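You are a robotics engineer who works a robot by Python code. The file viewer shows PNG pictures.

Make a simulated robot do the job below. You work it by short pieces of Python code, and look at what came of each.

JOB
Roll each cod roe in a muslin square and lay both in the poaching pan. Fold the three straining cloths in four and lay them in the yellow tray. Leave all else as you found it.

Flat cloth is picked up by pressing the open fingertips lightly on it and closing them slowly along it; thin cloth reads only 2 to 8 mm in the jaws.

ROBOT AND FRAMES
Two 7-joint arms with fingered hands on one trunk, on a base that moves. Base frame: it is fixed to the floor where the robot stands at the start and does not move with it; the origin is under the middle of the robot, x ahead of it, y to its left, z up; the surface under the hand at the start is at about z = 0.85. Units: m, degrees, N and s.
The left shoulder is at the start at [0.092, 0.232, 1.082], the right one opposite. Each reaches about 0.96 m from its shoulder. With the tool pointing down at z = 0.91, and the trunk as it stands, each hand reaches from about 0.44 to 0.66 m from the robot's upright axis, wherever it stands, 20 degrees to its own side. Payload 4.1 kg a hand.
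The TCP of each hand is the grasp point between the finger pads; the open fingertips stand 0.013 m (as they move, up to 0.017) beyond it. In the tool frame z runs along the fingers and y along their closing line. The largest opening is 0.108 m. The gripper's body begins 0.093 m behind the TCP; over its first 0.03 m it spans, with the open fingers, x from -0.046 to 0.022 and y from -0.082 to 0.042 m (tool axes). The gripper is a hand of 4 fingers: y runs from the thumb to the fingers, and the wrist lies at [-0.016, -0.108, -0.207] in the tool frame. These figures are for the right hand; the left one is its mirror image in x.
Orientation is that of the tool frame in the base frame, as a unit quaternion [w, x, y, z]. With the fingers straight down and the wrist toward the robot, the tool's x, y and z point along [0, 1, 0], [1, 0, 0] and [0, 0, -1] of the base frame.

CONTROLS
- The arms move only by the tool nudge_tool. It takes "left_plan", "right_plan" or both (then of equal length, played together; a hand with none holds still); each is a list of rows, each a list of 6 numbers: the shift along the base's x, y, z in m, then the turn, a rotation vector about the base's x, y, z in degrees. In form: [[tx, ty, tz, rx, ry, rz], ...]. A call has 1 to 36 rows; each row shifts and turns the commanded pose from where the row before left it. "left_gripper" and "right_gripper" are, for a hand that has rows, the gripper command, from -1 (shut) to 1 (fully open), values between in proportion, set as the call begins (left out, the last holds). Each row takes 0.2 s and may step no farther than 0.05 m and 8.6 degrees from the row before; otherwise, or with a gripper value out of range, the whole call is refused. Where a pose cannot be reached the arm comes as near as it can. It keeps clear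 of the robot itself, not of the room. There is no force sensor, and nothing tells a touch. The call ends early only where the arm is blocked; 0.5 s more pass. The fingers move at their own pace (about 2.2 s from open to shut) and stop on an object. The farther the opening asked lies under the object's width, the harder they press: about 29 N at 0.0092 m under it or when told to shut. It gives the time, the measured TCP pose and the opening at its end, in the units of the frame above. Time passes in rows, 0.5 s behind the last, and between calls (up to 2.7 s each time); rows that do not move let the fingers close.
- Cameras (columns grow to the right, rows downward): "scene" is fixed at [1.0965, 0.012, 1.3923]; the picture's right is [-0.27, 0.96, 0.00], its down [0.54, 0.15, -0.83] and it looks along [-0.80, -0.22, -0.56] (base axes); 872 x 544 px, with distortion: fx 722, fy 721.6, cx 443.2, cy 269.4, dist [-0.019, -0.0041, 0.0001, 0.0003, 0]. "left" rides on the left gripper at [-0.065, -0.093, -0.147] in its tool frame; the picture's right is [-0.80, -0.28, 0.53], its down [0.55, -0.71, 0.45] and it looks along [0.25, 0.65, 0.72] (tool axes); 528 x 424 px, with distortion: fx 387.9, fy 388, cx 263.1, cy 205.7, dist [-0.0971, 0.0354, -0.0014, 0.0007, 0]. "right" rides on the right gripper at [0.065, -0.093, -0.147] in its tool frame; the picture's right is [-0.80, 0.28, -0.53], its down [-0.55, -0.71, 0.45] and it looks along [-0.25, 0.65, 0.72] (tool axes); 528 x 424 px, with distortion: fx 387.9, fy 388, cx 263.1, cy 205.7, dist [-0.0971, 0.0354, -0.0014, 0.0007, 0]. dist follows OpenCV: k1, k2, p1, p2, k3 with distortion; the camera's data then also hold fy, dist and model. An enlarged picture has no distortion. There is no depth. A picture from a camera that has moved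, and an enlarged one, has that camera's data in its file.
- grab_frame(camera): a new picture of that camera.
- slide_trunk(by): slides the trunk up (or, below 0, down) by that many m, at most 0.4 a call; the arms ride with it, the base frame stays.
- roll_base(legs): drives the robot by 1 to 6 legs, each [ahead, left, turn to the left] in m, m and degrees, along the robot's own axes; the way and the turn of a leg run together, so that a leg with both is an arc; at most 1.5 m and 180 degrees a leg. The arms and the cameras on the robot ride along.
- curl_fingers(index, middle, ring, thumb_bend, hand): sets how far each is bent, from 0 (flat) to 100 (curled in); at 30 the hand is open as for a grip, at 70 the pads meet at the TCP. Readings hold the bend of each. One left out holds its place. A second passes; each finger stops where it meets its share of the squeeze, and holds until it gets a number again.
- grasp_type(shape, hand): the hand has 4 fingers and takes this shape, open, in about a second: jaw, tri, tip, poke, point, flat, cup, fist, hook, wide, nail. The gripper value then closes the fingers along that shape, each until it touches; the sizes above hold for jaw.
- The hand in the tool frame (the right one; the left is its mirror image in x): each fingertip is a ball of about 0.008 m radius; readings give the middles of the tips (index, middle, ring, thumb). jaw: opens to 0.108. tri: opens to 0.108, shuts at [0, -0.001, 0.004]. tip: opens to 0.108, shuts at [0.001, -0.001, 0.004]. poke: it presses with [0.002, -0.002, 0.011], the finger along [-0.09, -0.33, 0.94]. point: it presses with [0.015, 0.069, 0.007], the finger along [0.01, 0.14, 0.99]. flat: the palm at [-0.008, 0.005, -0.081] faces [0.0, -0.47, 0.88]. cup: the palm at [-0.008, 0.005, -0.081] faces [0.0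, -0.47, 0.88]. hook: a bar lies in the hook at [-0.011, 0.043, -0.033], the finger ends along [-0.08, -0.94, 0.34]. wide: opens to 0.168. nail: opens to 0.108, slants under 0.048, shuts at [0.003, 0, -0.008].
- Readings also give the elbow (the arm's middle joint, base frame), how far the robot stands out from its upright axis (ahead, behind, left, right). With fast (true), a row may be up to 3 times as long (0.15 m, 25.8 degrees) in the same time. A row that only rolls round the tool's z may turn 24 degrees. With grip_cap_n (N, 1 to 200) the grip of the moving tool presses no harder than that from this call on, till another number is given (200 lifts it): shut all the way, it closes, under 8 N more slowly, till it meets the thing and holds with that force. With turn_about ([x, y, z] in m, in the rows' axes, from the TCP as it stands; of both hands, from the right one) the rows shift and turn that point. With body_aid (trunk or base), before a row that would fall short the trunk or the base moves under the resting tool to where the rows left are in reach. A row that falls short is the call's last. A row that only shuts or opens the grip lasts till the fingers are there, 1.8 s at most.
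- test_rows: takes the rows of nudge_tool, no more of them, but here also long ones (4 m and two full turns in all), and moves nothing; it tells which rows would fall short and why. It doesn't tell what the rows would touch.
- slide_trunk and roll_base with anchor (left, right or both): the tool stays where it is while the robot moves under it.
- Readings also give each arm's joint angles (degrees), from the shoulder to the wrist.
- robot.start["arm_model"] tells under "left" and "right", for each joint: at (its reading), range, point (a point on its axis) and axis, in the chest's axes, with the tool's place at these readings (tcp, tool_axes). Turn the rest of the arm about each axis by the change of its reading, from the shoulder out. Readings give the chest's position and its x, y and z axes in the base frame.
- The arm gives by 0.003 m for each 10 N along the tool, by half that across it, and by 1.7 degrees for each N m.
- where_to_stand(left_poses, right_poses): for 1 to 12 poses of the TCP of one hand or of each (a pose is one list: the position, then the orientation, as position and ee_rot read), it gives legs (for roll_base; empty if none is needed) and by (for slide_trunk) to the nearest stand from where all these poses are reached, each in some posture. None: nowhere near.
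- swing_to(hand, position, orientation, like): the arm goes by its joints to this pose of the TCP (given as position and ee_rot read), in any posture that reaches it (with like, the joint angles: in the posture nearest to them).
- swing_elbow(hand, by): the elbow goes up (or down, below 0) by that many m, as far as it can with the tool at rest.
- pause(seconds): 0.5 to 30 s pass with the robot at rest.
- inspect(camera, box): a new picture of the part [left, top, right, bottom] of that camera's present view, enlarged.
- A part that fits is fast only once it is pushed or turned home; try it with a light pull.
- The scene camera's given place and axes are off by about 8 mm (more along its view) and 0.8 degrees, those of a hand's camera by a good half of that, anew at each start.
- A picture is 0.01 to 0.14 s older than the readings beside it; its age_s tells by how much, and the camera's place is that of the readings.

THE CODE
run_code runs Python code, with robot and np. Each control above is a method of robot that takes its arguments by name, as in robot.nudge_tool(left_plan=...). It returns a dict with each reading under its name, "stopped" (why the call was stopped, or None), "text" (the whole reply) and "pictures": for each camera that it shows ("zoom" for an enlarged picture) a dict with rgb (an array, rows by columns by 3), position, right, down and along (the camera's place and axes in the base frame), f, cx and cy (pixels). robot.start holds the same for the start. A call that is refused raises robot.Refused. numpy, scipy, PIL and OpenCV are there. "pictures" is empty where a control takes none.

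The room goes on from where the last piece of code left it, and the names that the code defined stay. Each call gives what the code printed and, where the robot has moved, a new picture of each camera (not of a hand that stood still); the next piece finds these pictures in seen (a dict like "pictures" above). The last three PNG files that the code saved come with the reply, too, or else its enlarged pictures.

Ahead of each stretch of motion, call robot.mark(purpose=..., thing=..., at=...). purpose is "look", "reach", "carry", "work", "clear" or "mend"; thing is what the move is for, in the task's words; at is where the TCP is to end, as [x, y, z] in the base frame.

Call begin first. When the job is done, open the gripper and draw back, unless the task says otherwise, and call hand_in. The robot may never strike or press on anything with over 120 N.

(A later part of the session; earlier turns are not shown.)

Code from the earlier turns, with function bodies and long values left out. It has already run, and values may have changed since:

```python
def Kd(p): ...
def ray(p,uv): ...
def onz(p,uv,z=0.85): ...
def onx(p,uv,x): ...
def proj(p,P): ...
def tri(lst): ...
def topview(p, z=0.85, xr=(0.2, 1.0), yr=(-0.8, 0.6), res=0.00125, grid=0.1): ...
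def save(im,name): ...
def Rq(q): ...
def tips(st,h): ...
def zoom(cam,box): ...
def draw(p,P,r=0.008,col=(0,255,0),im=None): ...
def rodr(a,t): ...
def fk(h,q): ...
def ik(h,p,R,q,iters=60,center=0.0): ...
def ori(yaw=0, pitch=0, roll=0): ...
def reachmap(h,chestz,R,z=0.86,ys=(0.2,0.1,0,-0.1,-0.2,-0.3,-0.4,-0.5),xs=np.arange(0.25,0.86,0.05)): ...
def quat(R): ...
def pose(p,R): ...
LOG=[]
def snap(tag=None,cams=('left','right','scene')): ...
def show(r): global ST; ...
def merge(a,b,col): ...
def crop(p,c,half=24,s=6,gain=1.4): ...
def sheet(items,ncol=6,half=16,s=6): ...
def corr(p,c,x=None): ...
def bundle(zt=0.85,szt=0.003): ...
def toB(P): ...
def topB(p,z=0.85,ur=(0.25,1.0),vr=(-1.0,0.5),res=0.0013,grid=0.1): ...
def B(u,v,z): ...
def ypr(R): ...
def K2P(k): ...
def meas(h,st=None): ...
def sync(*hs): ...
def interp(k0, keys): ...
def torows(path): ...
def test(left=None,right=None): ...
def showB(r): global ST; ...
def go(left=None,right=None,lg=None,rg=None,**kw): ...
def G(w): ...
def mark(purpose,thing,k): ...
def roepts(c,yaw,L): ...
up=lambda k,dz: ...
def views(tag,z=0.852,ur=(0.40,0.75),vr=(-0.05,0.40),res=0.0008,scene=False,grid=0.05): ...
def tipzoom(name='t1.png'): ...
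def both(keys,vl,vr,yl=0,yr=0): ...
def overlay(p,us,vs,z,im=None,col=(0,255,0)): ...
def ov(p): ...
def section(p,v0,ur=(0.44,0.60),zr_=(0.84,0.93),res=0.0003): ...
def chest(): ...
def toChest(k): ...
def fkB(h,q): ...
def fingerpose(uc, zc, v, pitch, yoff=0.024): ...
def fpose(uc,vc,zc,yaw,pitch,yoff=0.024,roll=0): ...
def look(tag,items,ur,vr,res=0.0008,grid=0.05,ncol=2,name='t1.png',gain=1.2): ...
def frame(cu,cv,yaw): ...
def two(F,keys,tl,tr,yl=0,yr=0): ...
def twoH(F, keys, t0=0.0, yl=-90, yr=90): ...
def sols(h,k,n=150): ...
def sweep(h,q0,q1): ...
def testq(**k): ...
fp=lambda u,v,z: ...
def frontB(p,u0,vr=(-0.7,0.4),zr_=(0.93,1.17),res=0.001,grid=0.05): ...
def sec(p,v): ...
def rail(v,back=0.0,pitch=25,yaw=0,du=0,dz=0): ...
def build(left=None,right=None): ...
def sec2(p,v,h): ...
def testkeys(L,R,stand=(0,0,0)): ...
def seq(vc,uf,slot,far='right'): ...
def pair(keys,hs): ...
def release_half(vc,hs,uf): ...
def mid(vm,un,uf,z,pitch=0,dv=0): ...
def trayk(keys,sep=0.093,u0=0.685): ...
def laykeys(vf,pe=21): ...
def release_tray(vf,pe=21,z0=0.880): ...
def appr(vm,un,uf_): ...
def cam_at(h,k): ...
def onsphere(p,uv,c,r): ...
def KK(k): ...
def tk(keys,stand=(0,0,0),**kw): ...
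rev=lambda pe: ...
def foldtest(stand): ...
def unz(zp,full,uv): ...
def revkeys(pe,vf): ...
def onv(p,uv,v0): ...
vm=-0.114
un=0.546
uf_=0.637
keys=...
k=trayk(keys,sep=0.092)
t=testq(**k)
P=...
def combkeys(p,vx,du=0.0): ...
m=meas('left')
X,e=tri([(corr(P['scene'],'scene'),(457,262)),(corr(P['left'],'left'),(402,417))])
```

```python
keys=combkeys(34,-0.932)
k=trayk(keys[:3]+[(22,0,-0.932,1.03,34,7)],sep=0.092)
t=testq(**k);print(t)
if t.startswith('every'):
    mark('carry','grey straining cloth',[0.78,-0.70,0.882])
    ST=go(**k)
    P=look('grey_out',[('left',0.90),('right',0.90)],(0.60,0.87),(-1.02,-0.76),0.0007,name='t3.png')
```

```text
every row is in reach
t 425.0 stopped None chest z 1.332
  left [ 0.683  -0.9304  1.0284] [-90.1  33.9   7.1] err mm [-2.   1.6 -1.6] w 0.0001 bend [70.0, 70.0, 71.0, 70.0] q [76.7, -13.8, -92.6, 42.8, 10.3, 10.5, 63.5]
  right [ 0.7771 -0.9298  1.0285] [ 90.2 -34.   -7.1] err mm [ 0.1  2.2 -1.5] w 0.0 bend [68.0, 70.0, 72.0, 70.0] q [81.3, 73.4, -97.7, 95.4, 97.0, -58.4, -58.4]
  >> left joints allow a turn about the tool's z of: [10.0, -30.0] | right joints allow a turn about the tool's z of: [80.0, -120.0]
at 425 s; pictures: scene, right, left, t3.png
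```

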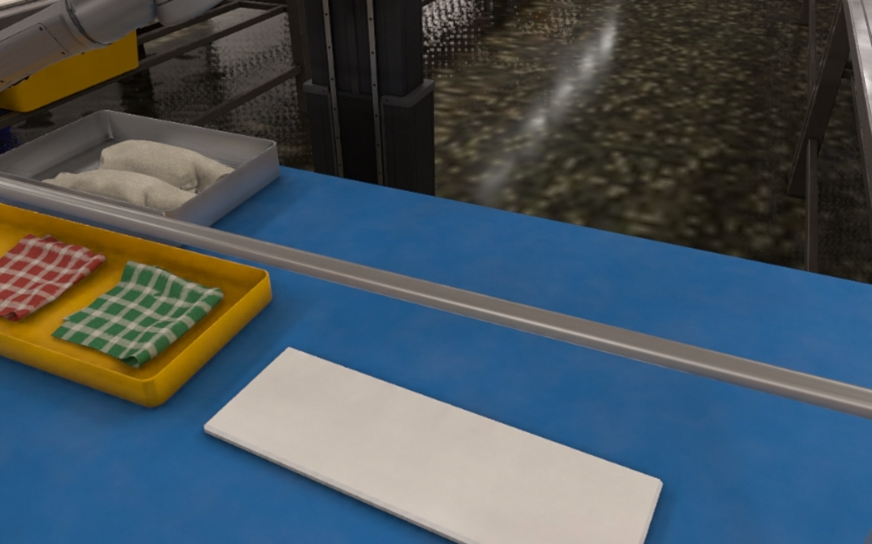

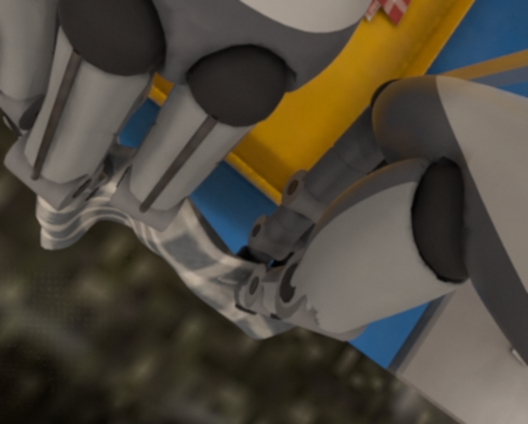

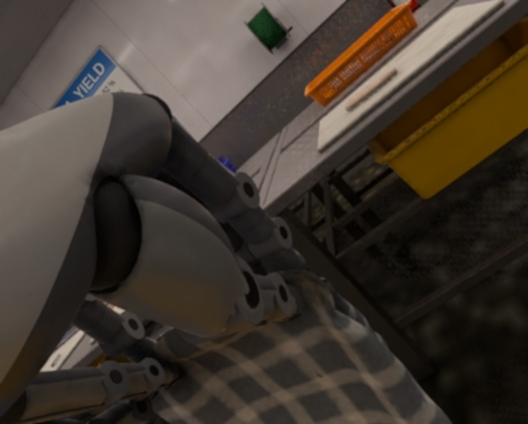

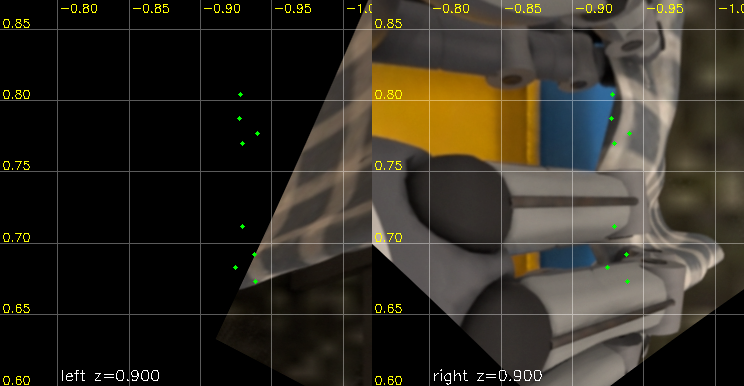

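```python
k=trayk([(3,0,-0.928,0.985,34,7),(5,0.001,-0.905,0.970,32,7),(8,0.002,-0.85,0.962,28,7),(12,0.003,-0.775,0.943,23,7)],sep=0.092)
t=testq(**k);print(t)
if t.startswith('every'):
    ST=go(**k)
    P=look('grey_comb',[('left',0.87),('right',0.87)],(0.62,0.87),(-0.92,-0.62),0.0007,name='t3.png')
    a_=zoom('left',[240,150,460,380]);save(np.clip(a_['rgb']*1.9,0,255).astype(np.uint8),'t1.png')
```

```text
every row is in reach
t 428.2 stopped None chest z 1.3317
  left [ 0.6854 -0.7721  0.9429] [-90.1  22.8   7.5] err mm [-2.6  2.9 -0.1] w 0.0001 bend [70.0, 70.0, 71.0, 70.0] q [72.8, 7.9, -99.4, 74.5, 23.9, -3.5, 45.9]
  right [ 0.7795 -0.7733  0.9425] [ 90.1 -22.8  -7.2] err mm [-0.5  1.7 -0.5] w 0.0 bend [68.0, 70.0, 72.0, 70.0] q [76.1, 61.2, -97.4, 97.3, 94.4, -46.0, -46.0]
  >> left joints allow a turn about the tool's z of: [60.0, -70.0] | right joints allow a turn about the tool's z of: [80.0, -130.0]
at 428 s; pictures: scene, right, left, t3.png, t1.png
```

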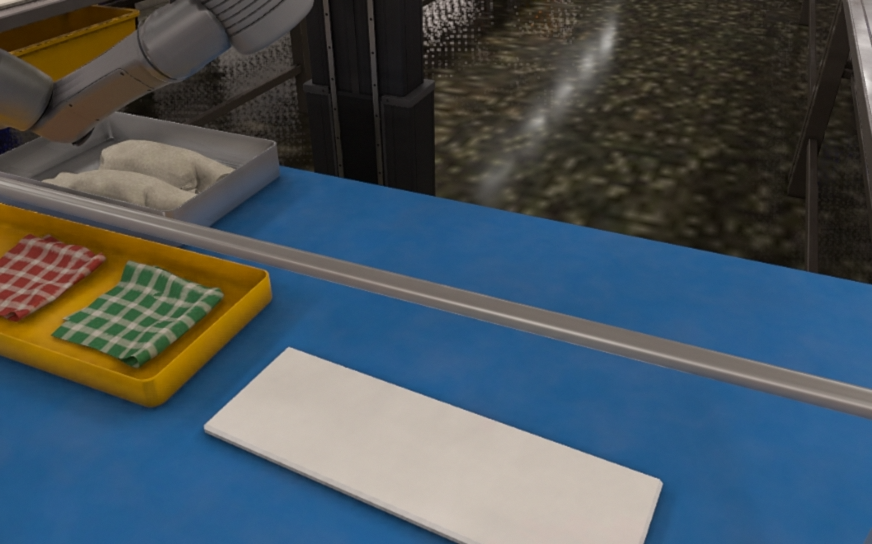

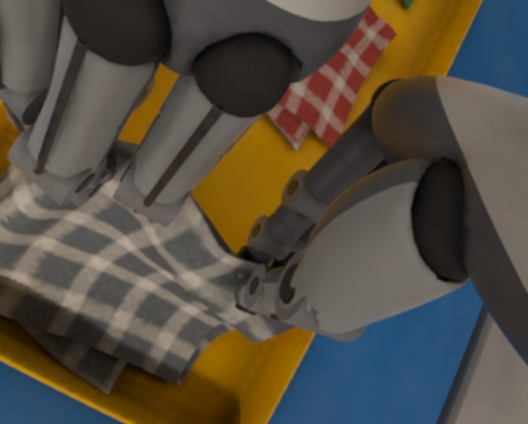

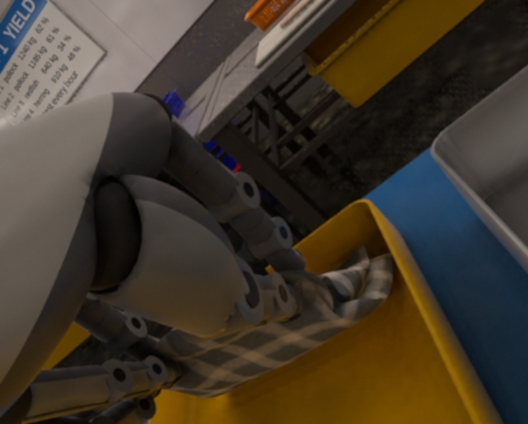

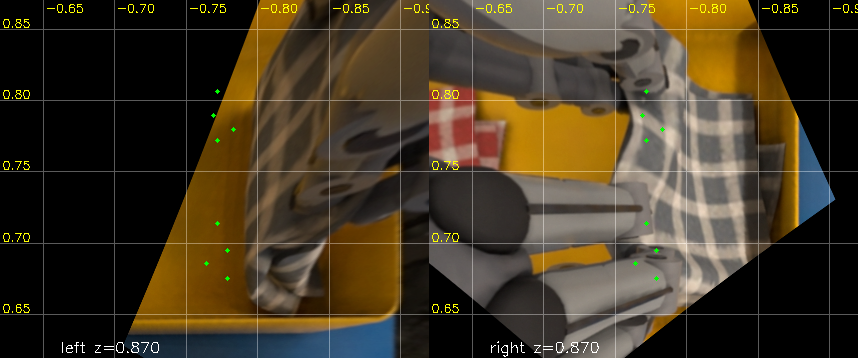

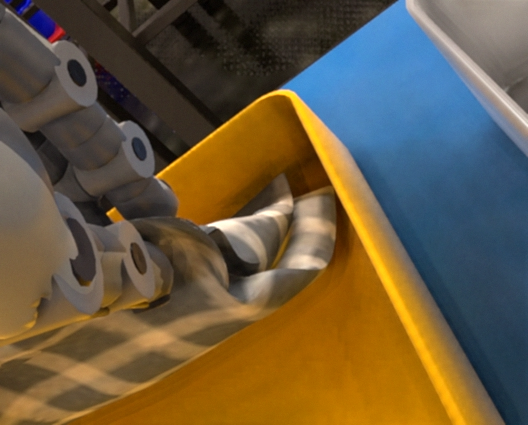

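```python
k=trayk([(4,0.004,-0.738,0.915,22,7),(8,0.005,-0.709,0.883,20,7)],sep=0.092)
ST=go(**k)
P=look('grey_tray',[('left',0.858),('right',0.858)],(0.62,0.87),(-0.89,-0.59),0.0007,name='t3.png')
for h in ['left','right']: print(h, np.round(toB(tips(ST,h)),4))
```

```text
t 430.5 stopped None chest z 1.3318
  left [ 0.6873 -0.7071  0.8816] [-89.9  20.1   7.2] err mm [-2.7  1.9 -1.4] w 0.0001 bend [70.0, 70.0, 71.0, 70.0] q [67.1, 13.1, -101.6, 75.8, 21.1, -1.4, 42.5]
  right [ 0.7813 -0.7073  0.8823] [ 90.3 -20.   -7.2] err mm [-0.7  1.7 -0.7] w 0.0 bend [68.0, 70.0, 72.0, 70.0] q [71.4, 52.4, -97.1, 93.0, 89.2, -41.2, -40.8]
  >> left joints allow a turn about the tool's z of: [70.0, -80.0] | right joints allow a turn about the tool's z of: [80.0, -130.0]
left [[ 0.6784 -0.7149  0.8782]
 [ 0.6963 -0.7142  0.8784]
 [ 0.7145 -0.7058  0.8836]
 [ 0.6871 -0.6994  0.8727]]
right [[ 0.7736 -0.7055  0.8747]
 [ 0.7912 -0.7032  0.8765]
 [ 0.808  -0.7062  0.8852]
 [ 0.7809 -0.7175  0.8814]]
at 430 s; pictures: scene, right, left, t3.png
```

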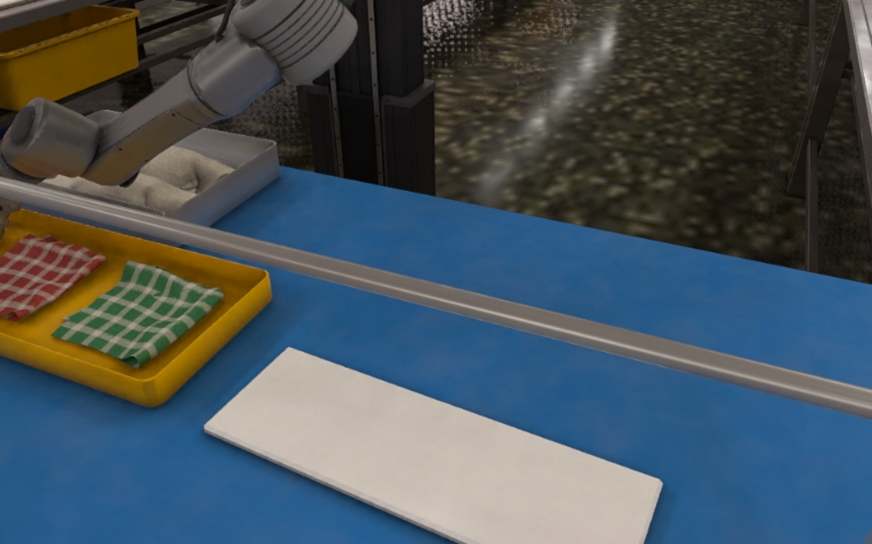

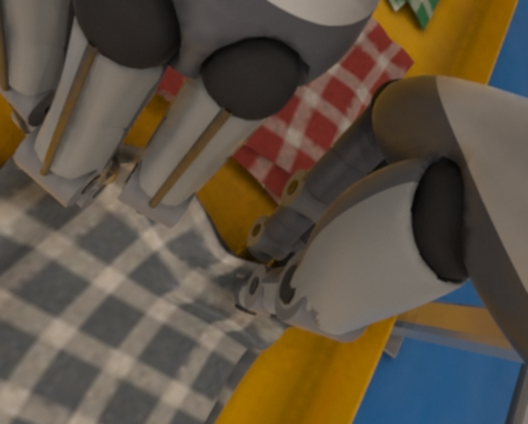

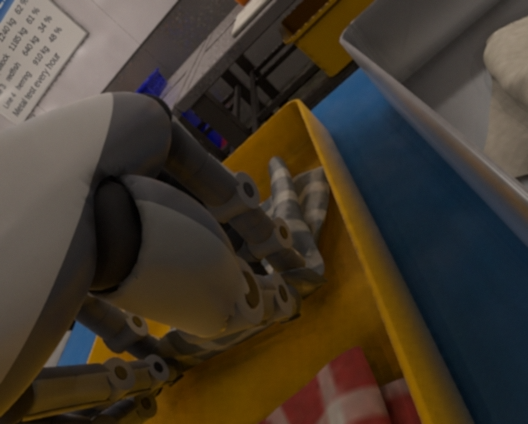

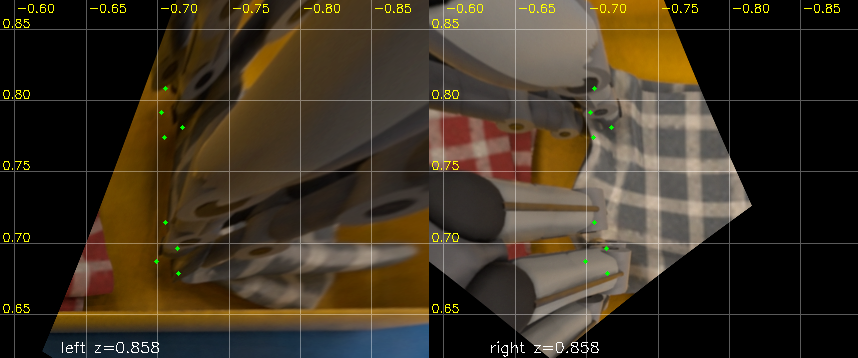

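```python
k=trayk([(4,0.005,-0.694,0.886,14,7),(6,0.005,-0.683,0.899,9,6),(8,0.002,-0.68,0.93,7,4)],sep=0.092)
k['left']+=[(14,[0.665,-0.63,1.02,-74,6,2])];k['right']+=[(14,[0.755,-0.775,1.02,72,0,0])]
t=testq(**k);print(t)
if t.startswith('every'):
    mark('clear','grey straining cloth',k['right'][-1][1])
    ST=go(**k,lg=G(0.036),rg=G(0.036))
    P=look('grey_rel',[('left',0.858),('right',0.858)],(0.62,0.87),(-0.89,-0.58),0.0006,name='t3.png')
    a_=zoom('left',[200,60,420,300]);save(np.clip(a_['rgb']*1.8,0,255).astype(np.uint8),'t1.png')
```

```text
every row is in reach
t 433.9 stopped None chest z 1.3339
  left [ 0.6623 -0.6262  1.0189] [-74.3   6.1   1.9] err mm [-2.7  3.8 -1.1] w 0.0352 bend [57.0, 56.0, 57.0, 57.0] q [90.7, 27.9, -107.6, 108.1, 32.1, -24.4, 65.1]
  right [ 0.7546 -0.7734  1.019 ] [72.2 -0.1 -0. ] err mm [-0.4  1.6 -1. ] w 0.0381 bend [57.0, 57.0, 57.0, 56.0] q [70.2, 74.3, -82.8, 101.2, 118.2, -41.7, -47.4]
  >> left joints allow a turn about the tool's z of: [140.0, -140.0] | right joints allow a turn about the tool's z of: [20.0, -150.0]
at 434 s; pictures: scene, right, left, t3.png, t1.png
```

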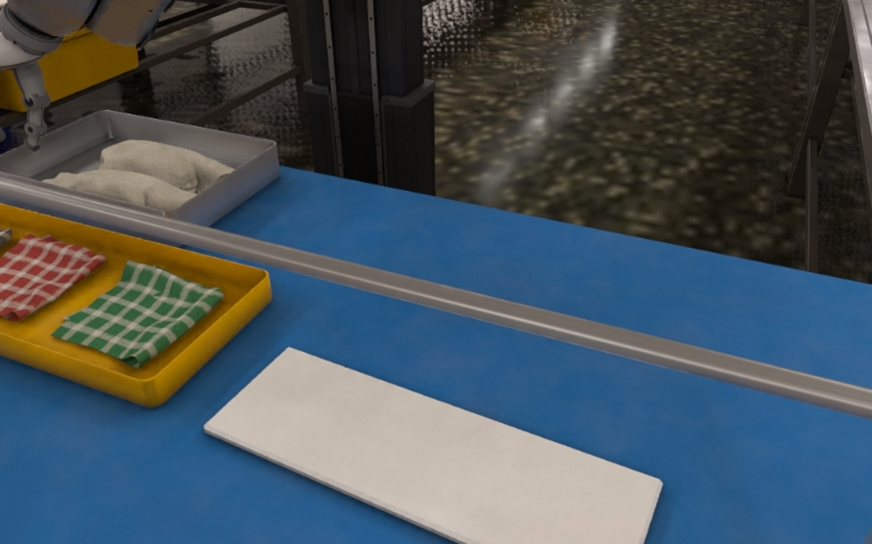

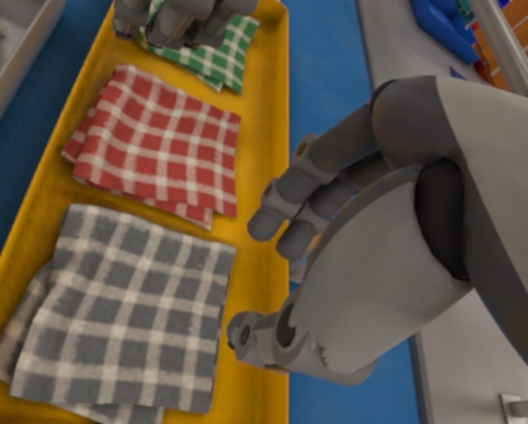

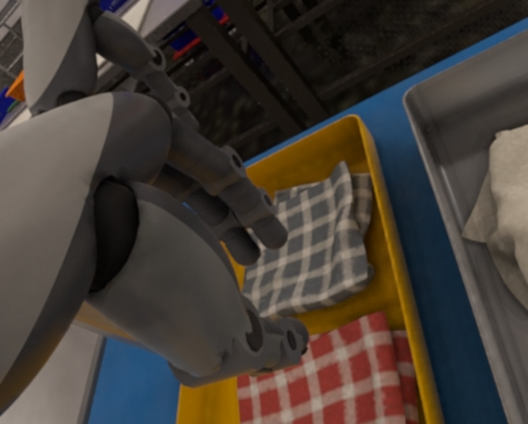

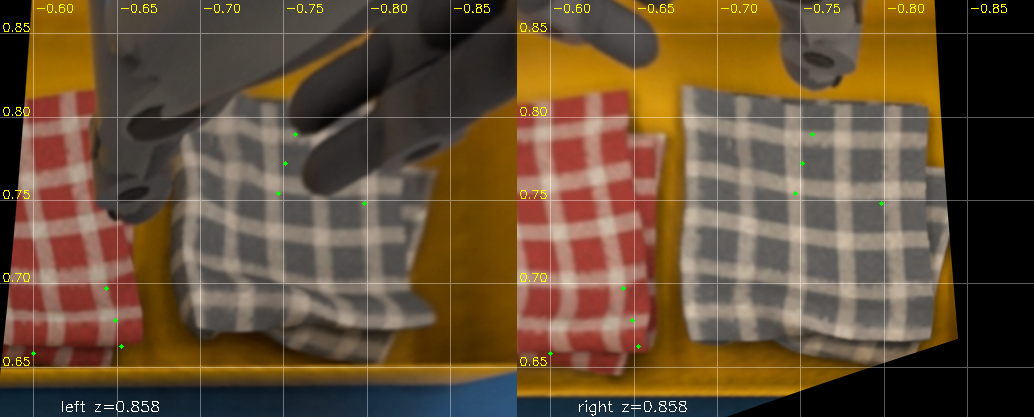

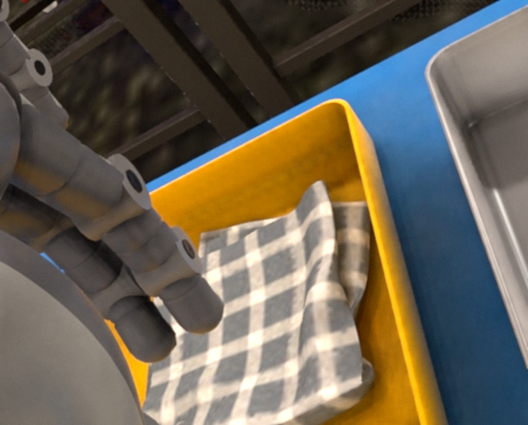

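```python
b_=zoom('right',[0,180,270,423]);save(np.clip(b_['rgb']*1.3,0,255).astype(np.uint8),'t1.png')
k=dict(left=[(6,[0.59,-0.47,1.07,-48,8,0]),(13,[0.50,-0.30,1.11,-15,10,0])],right=[(6,[0.67,-0.75,1.07,48,4,0]),(13,[0.53,-0.68,1.11,15,10,0])])
print(testq(**k))
Pq=LOG[-1][1]
save(np.clip(topB(corr(Pq['right'],'right'),0.858,(0.6,0.88),(-0.86,-0.26),0.0006,0.05)*1.3,0,255).astype(np.uint8),'t2.png')
c_=zoom('scene',[0,95,300,260]);save(c_['rgb'],'t3.png')
```

```text
left hand would fall short: row 8, 9, 10, 11, 12, 13 (row 8: joint 3, 4 at its end (1 is at the shoulder); short by 0.016 m and 3.0 degrees; the last pose is in reach with the trunk moved by -0.2 m; with body_aid the robot looks for a place from which the rows | right hand would fall short: row 10, 11, 12, 13 (row 10: joint 3, 4 at its end (1 is at the shoulder); short by 0.016 m and 3.0 degrees; the last pose is in reach with the trunk moved by -0.15 m; with body_aid the robot looks for a place from which the rows ar
at 434 s; pictures: scene, t1.png, t2.png, t3.png
```

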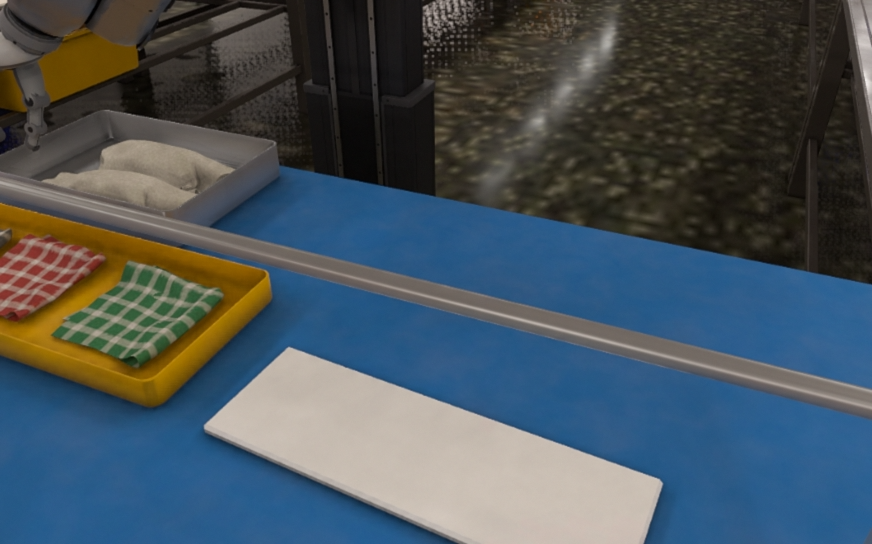

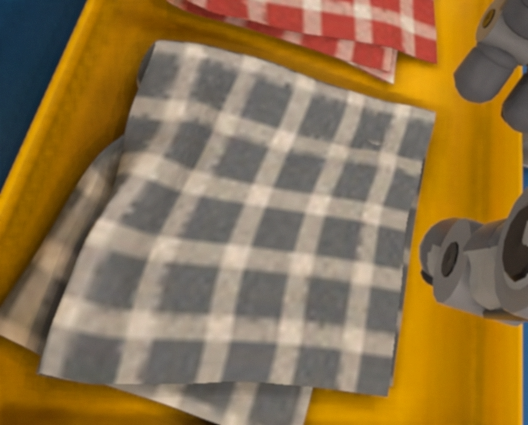

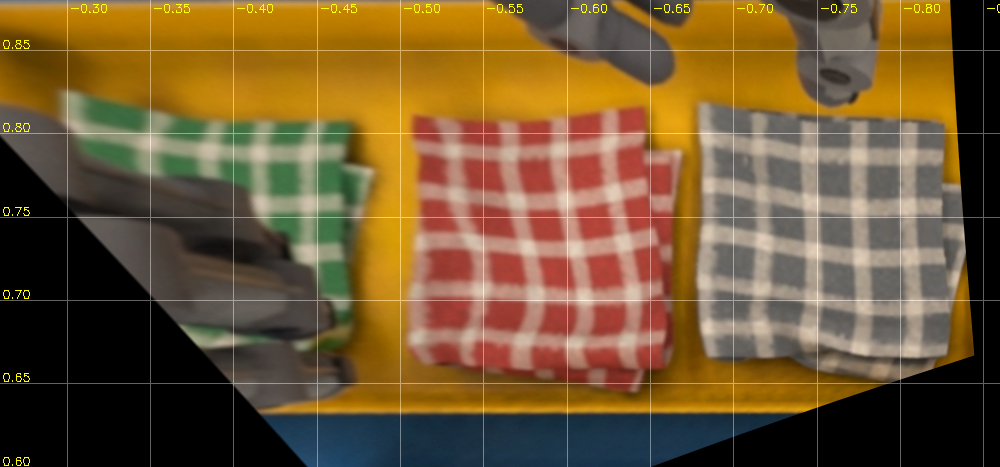

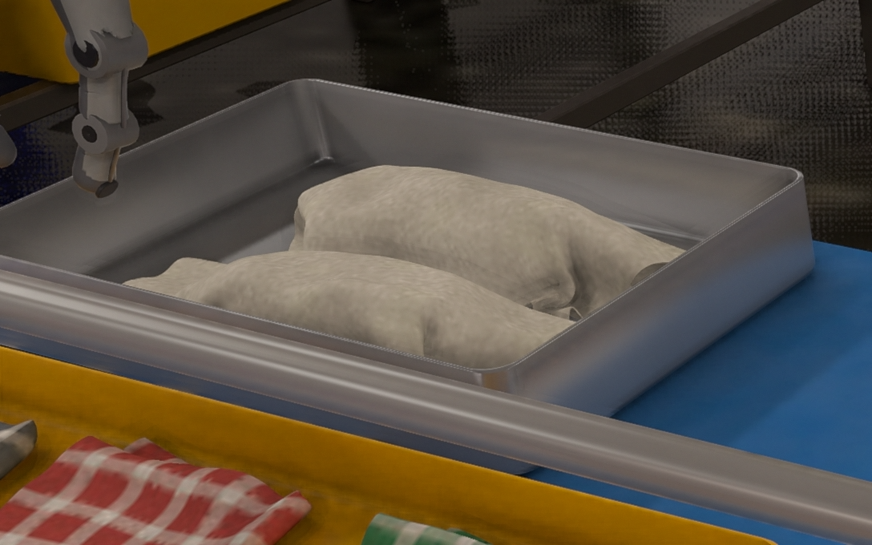

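```python
for uu in (0.60,0.63,0.66):
    k=dict(left=[(6,[0.65,-0.46,1.075,-48,6,0]),(12,[uu,-0.27,1.11,-20,5,0])],right=[(6,[0.71,-0.76,1.075,48,3,0]),(12,[uu+0.01,-0.73,1.11,20,5,0])])
    t=testq(**k);print(uu,t[:200])
    if t.startswith('every'): break
if t.startswith('every'):
    mark('clear','hands clear of the tray',k['right'][-1][1])
    ST=go(**k,lg=1,rg=1)
    P=snap('final')
    S0=robot.start['pictures']['scene']['rgb']
    save(np.vstack([S0,P['scene']['rgb']]),'t1.png')
```

```text
0.6 left hand would fall short: row 10, 11, 12 (row 10: joint 3, 4 at its end (1 is at the shoulder); short by 0.007 m and 1.0 degrees; another posture of the arm reaches the last pose; with body_aid the 
0.63 every row is in reach
t 437.9 stopped None chest z 1.332
  left [ 0.6301 -0.2711  1.1076] [-21.    5.1   0. ] err mm [ 0.1 -1.1 -2.4] w 0.1056 bend [30.0, 30.0, 30.0, 31.0] q [115.2, 73.3, -146.8, 144.2, 4.0, -42.3, 116.6]
  right [ 0.6393 -0.7271  1.1089] [20.3  4.7  0.1] err mm [-0.7  2.9 -1.1] w 0.1049 bend [30.0, 30.0, 30.0, 30.0] q [89.3, 92.2, -115.9, 144.1, 22.8, -40.5, 84.2]
  >> left hand out of reach, approached as far as the arm can: row 12 (row 12: joint 3, 4 at its end (1 is at the shoulder); short by 0.005 m and 1.0 degrees) | left joints allow a turn about the tool's z of: [360.0, 0.0] | right joints allow a turn about the tool's z of: [0.0, -30.0]
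at 438 s; pictures: scene, right, left, t1.png
```

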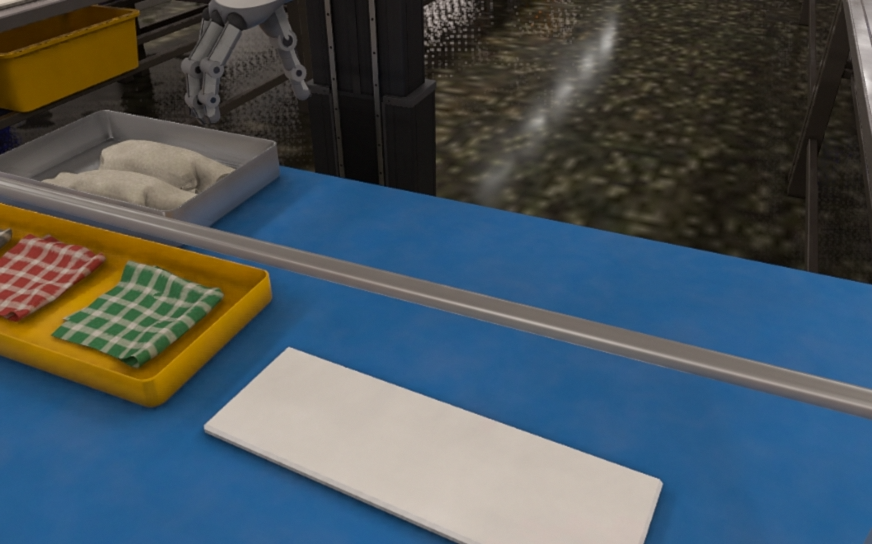

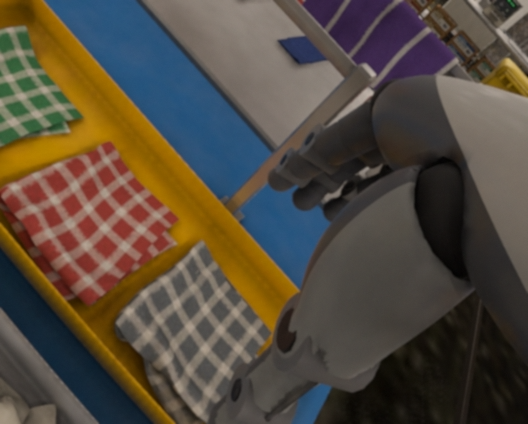

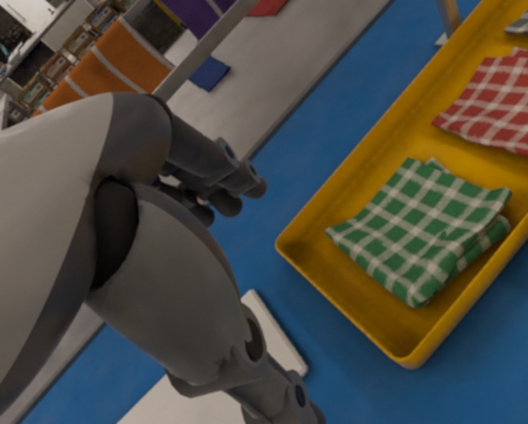

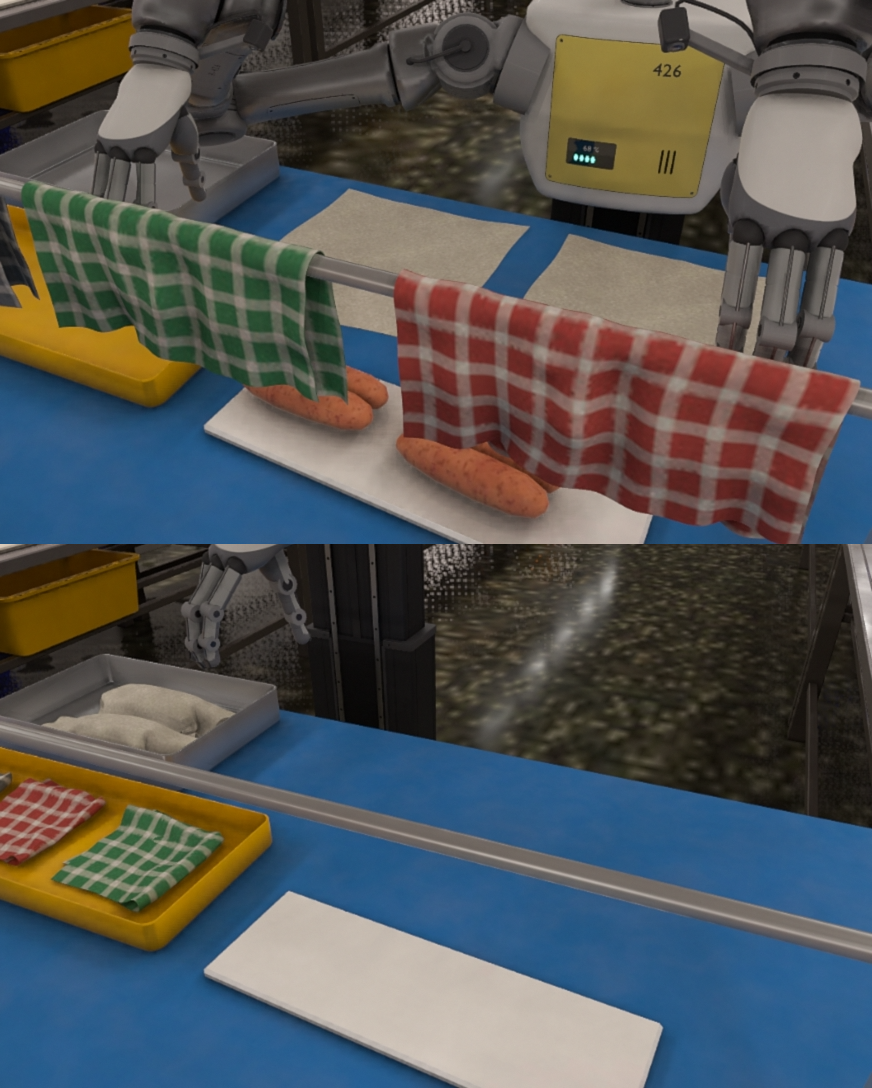

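Request:
hand_in()

```text
Handed in.
```

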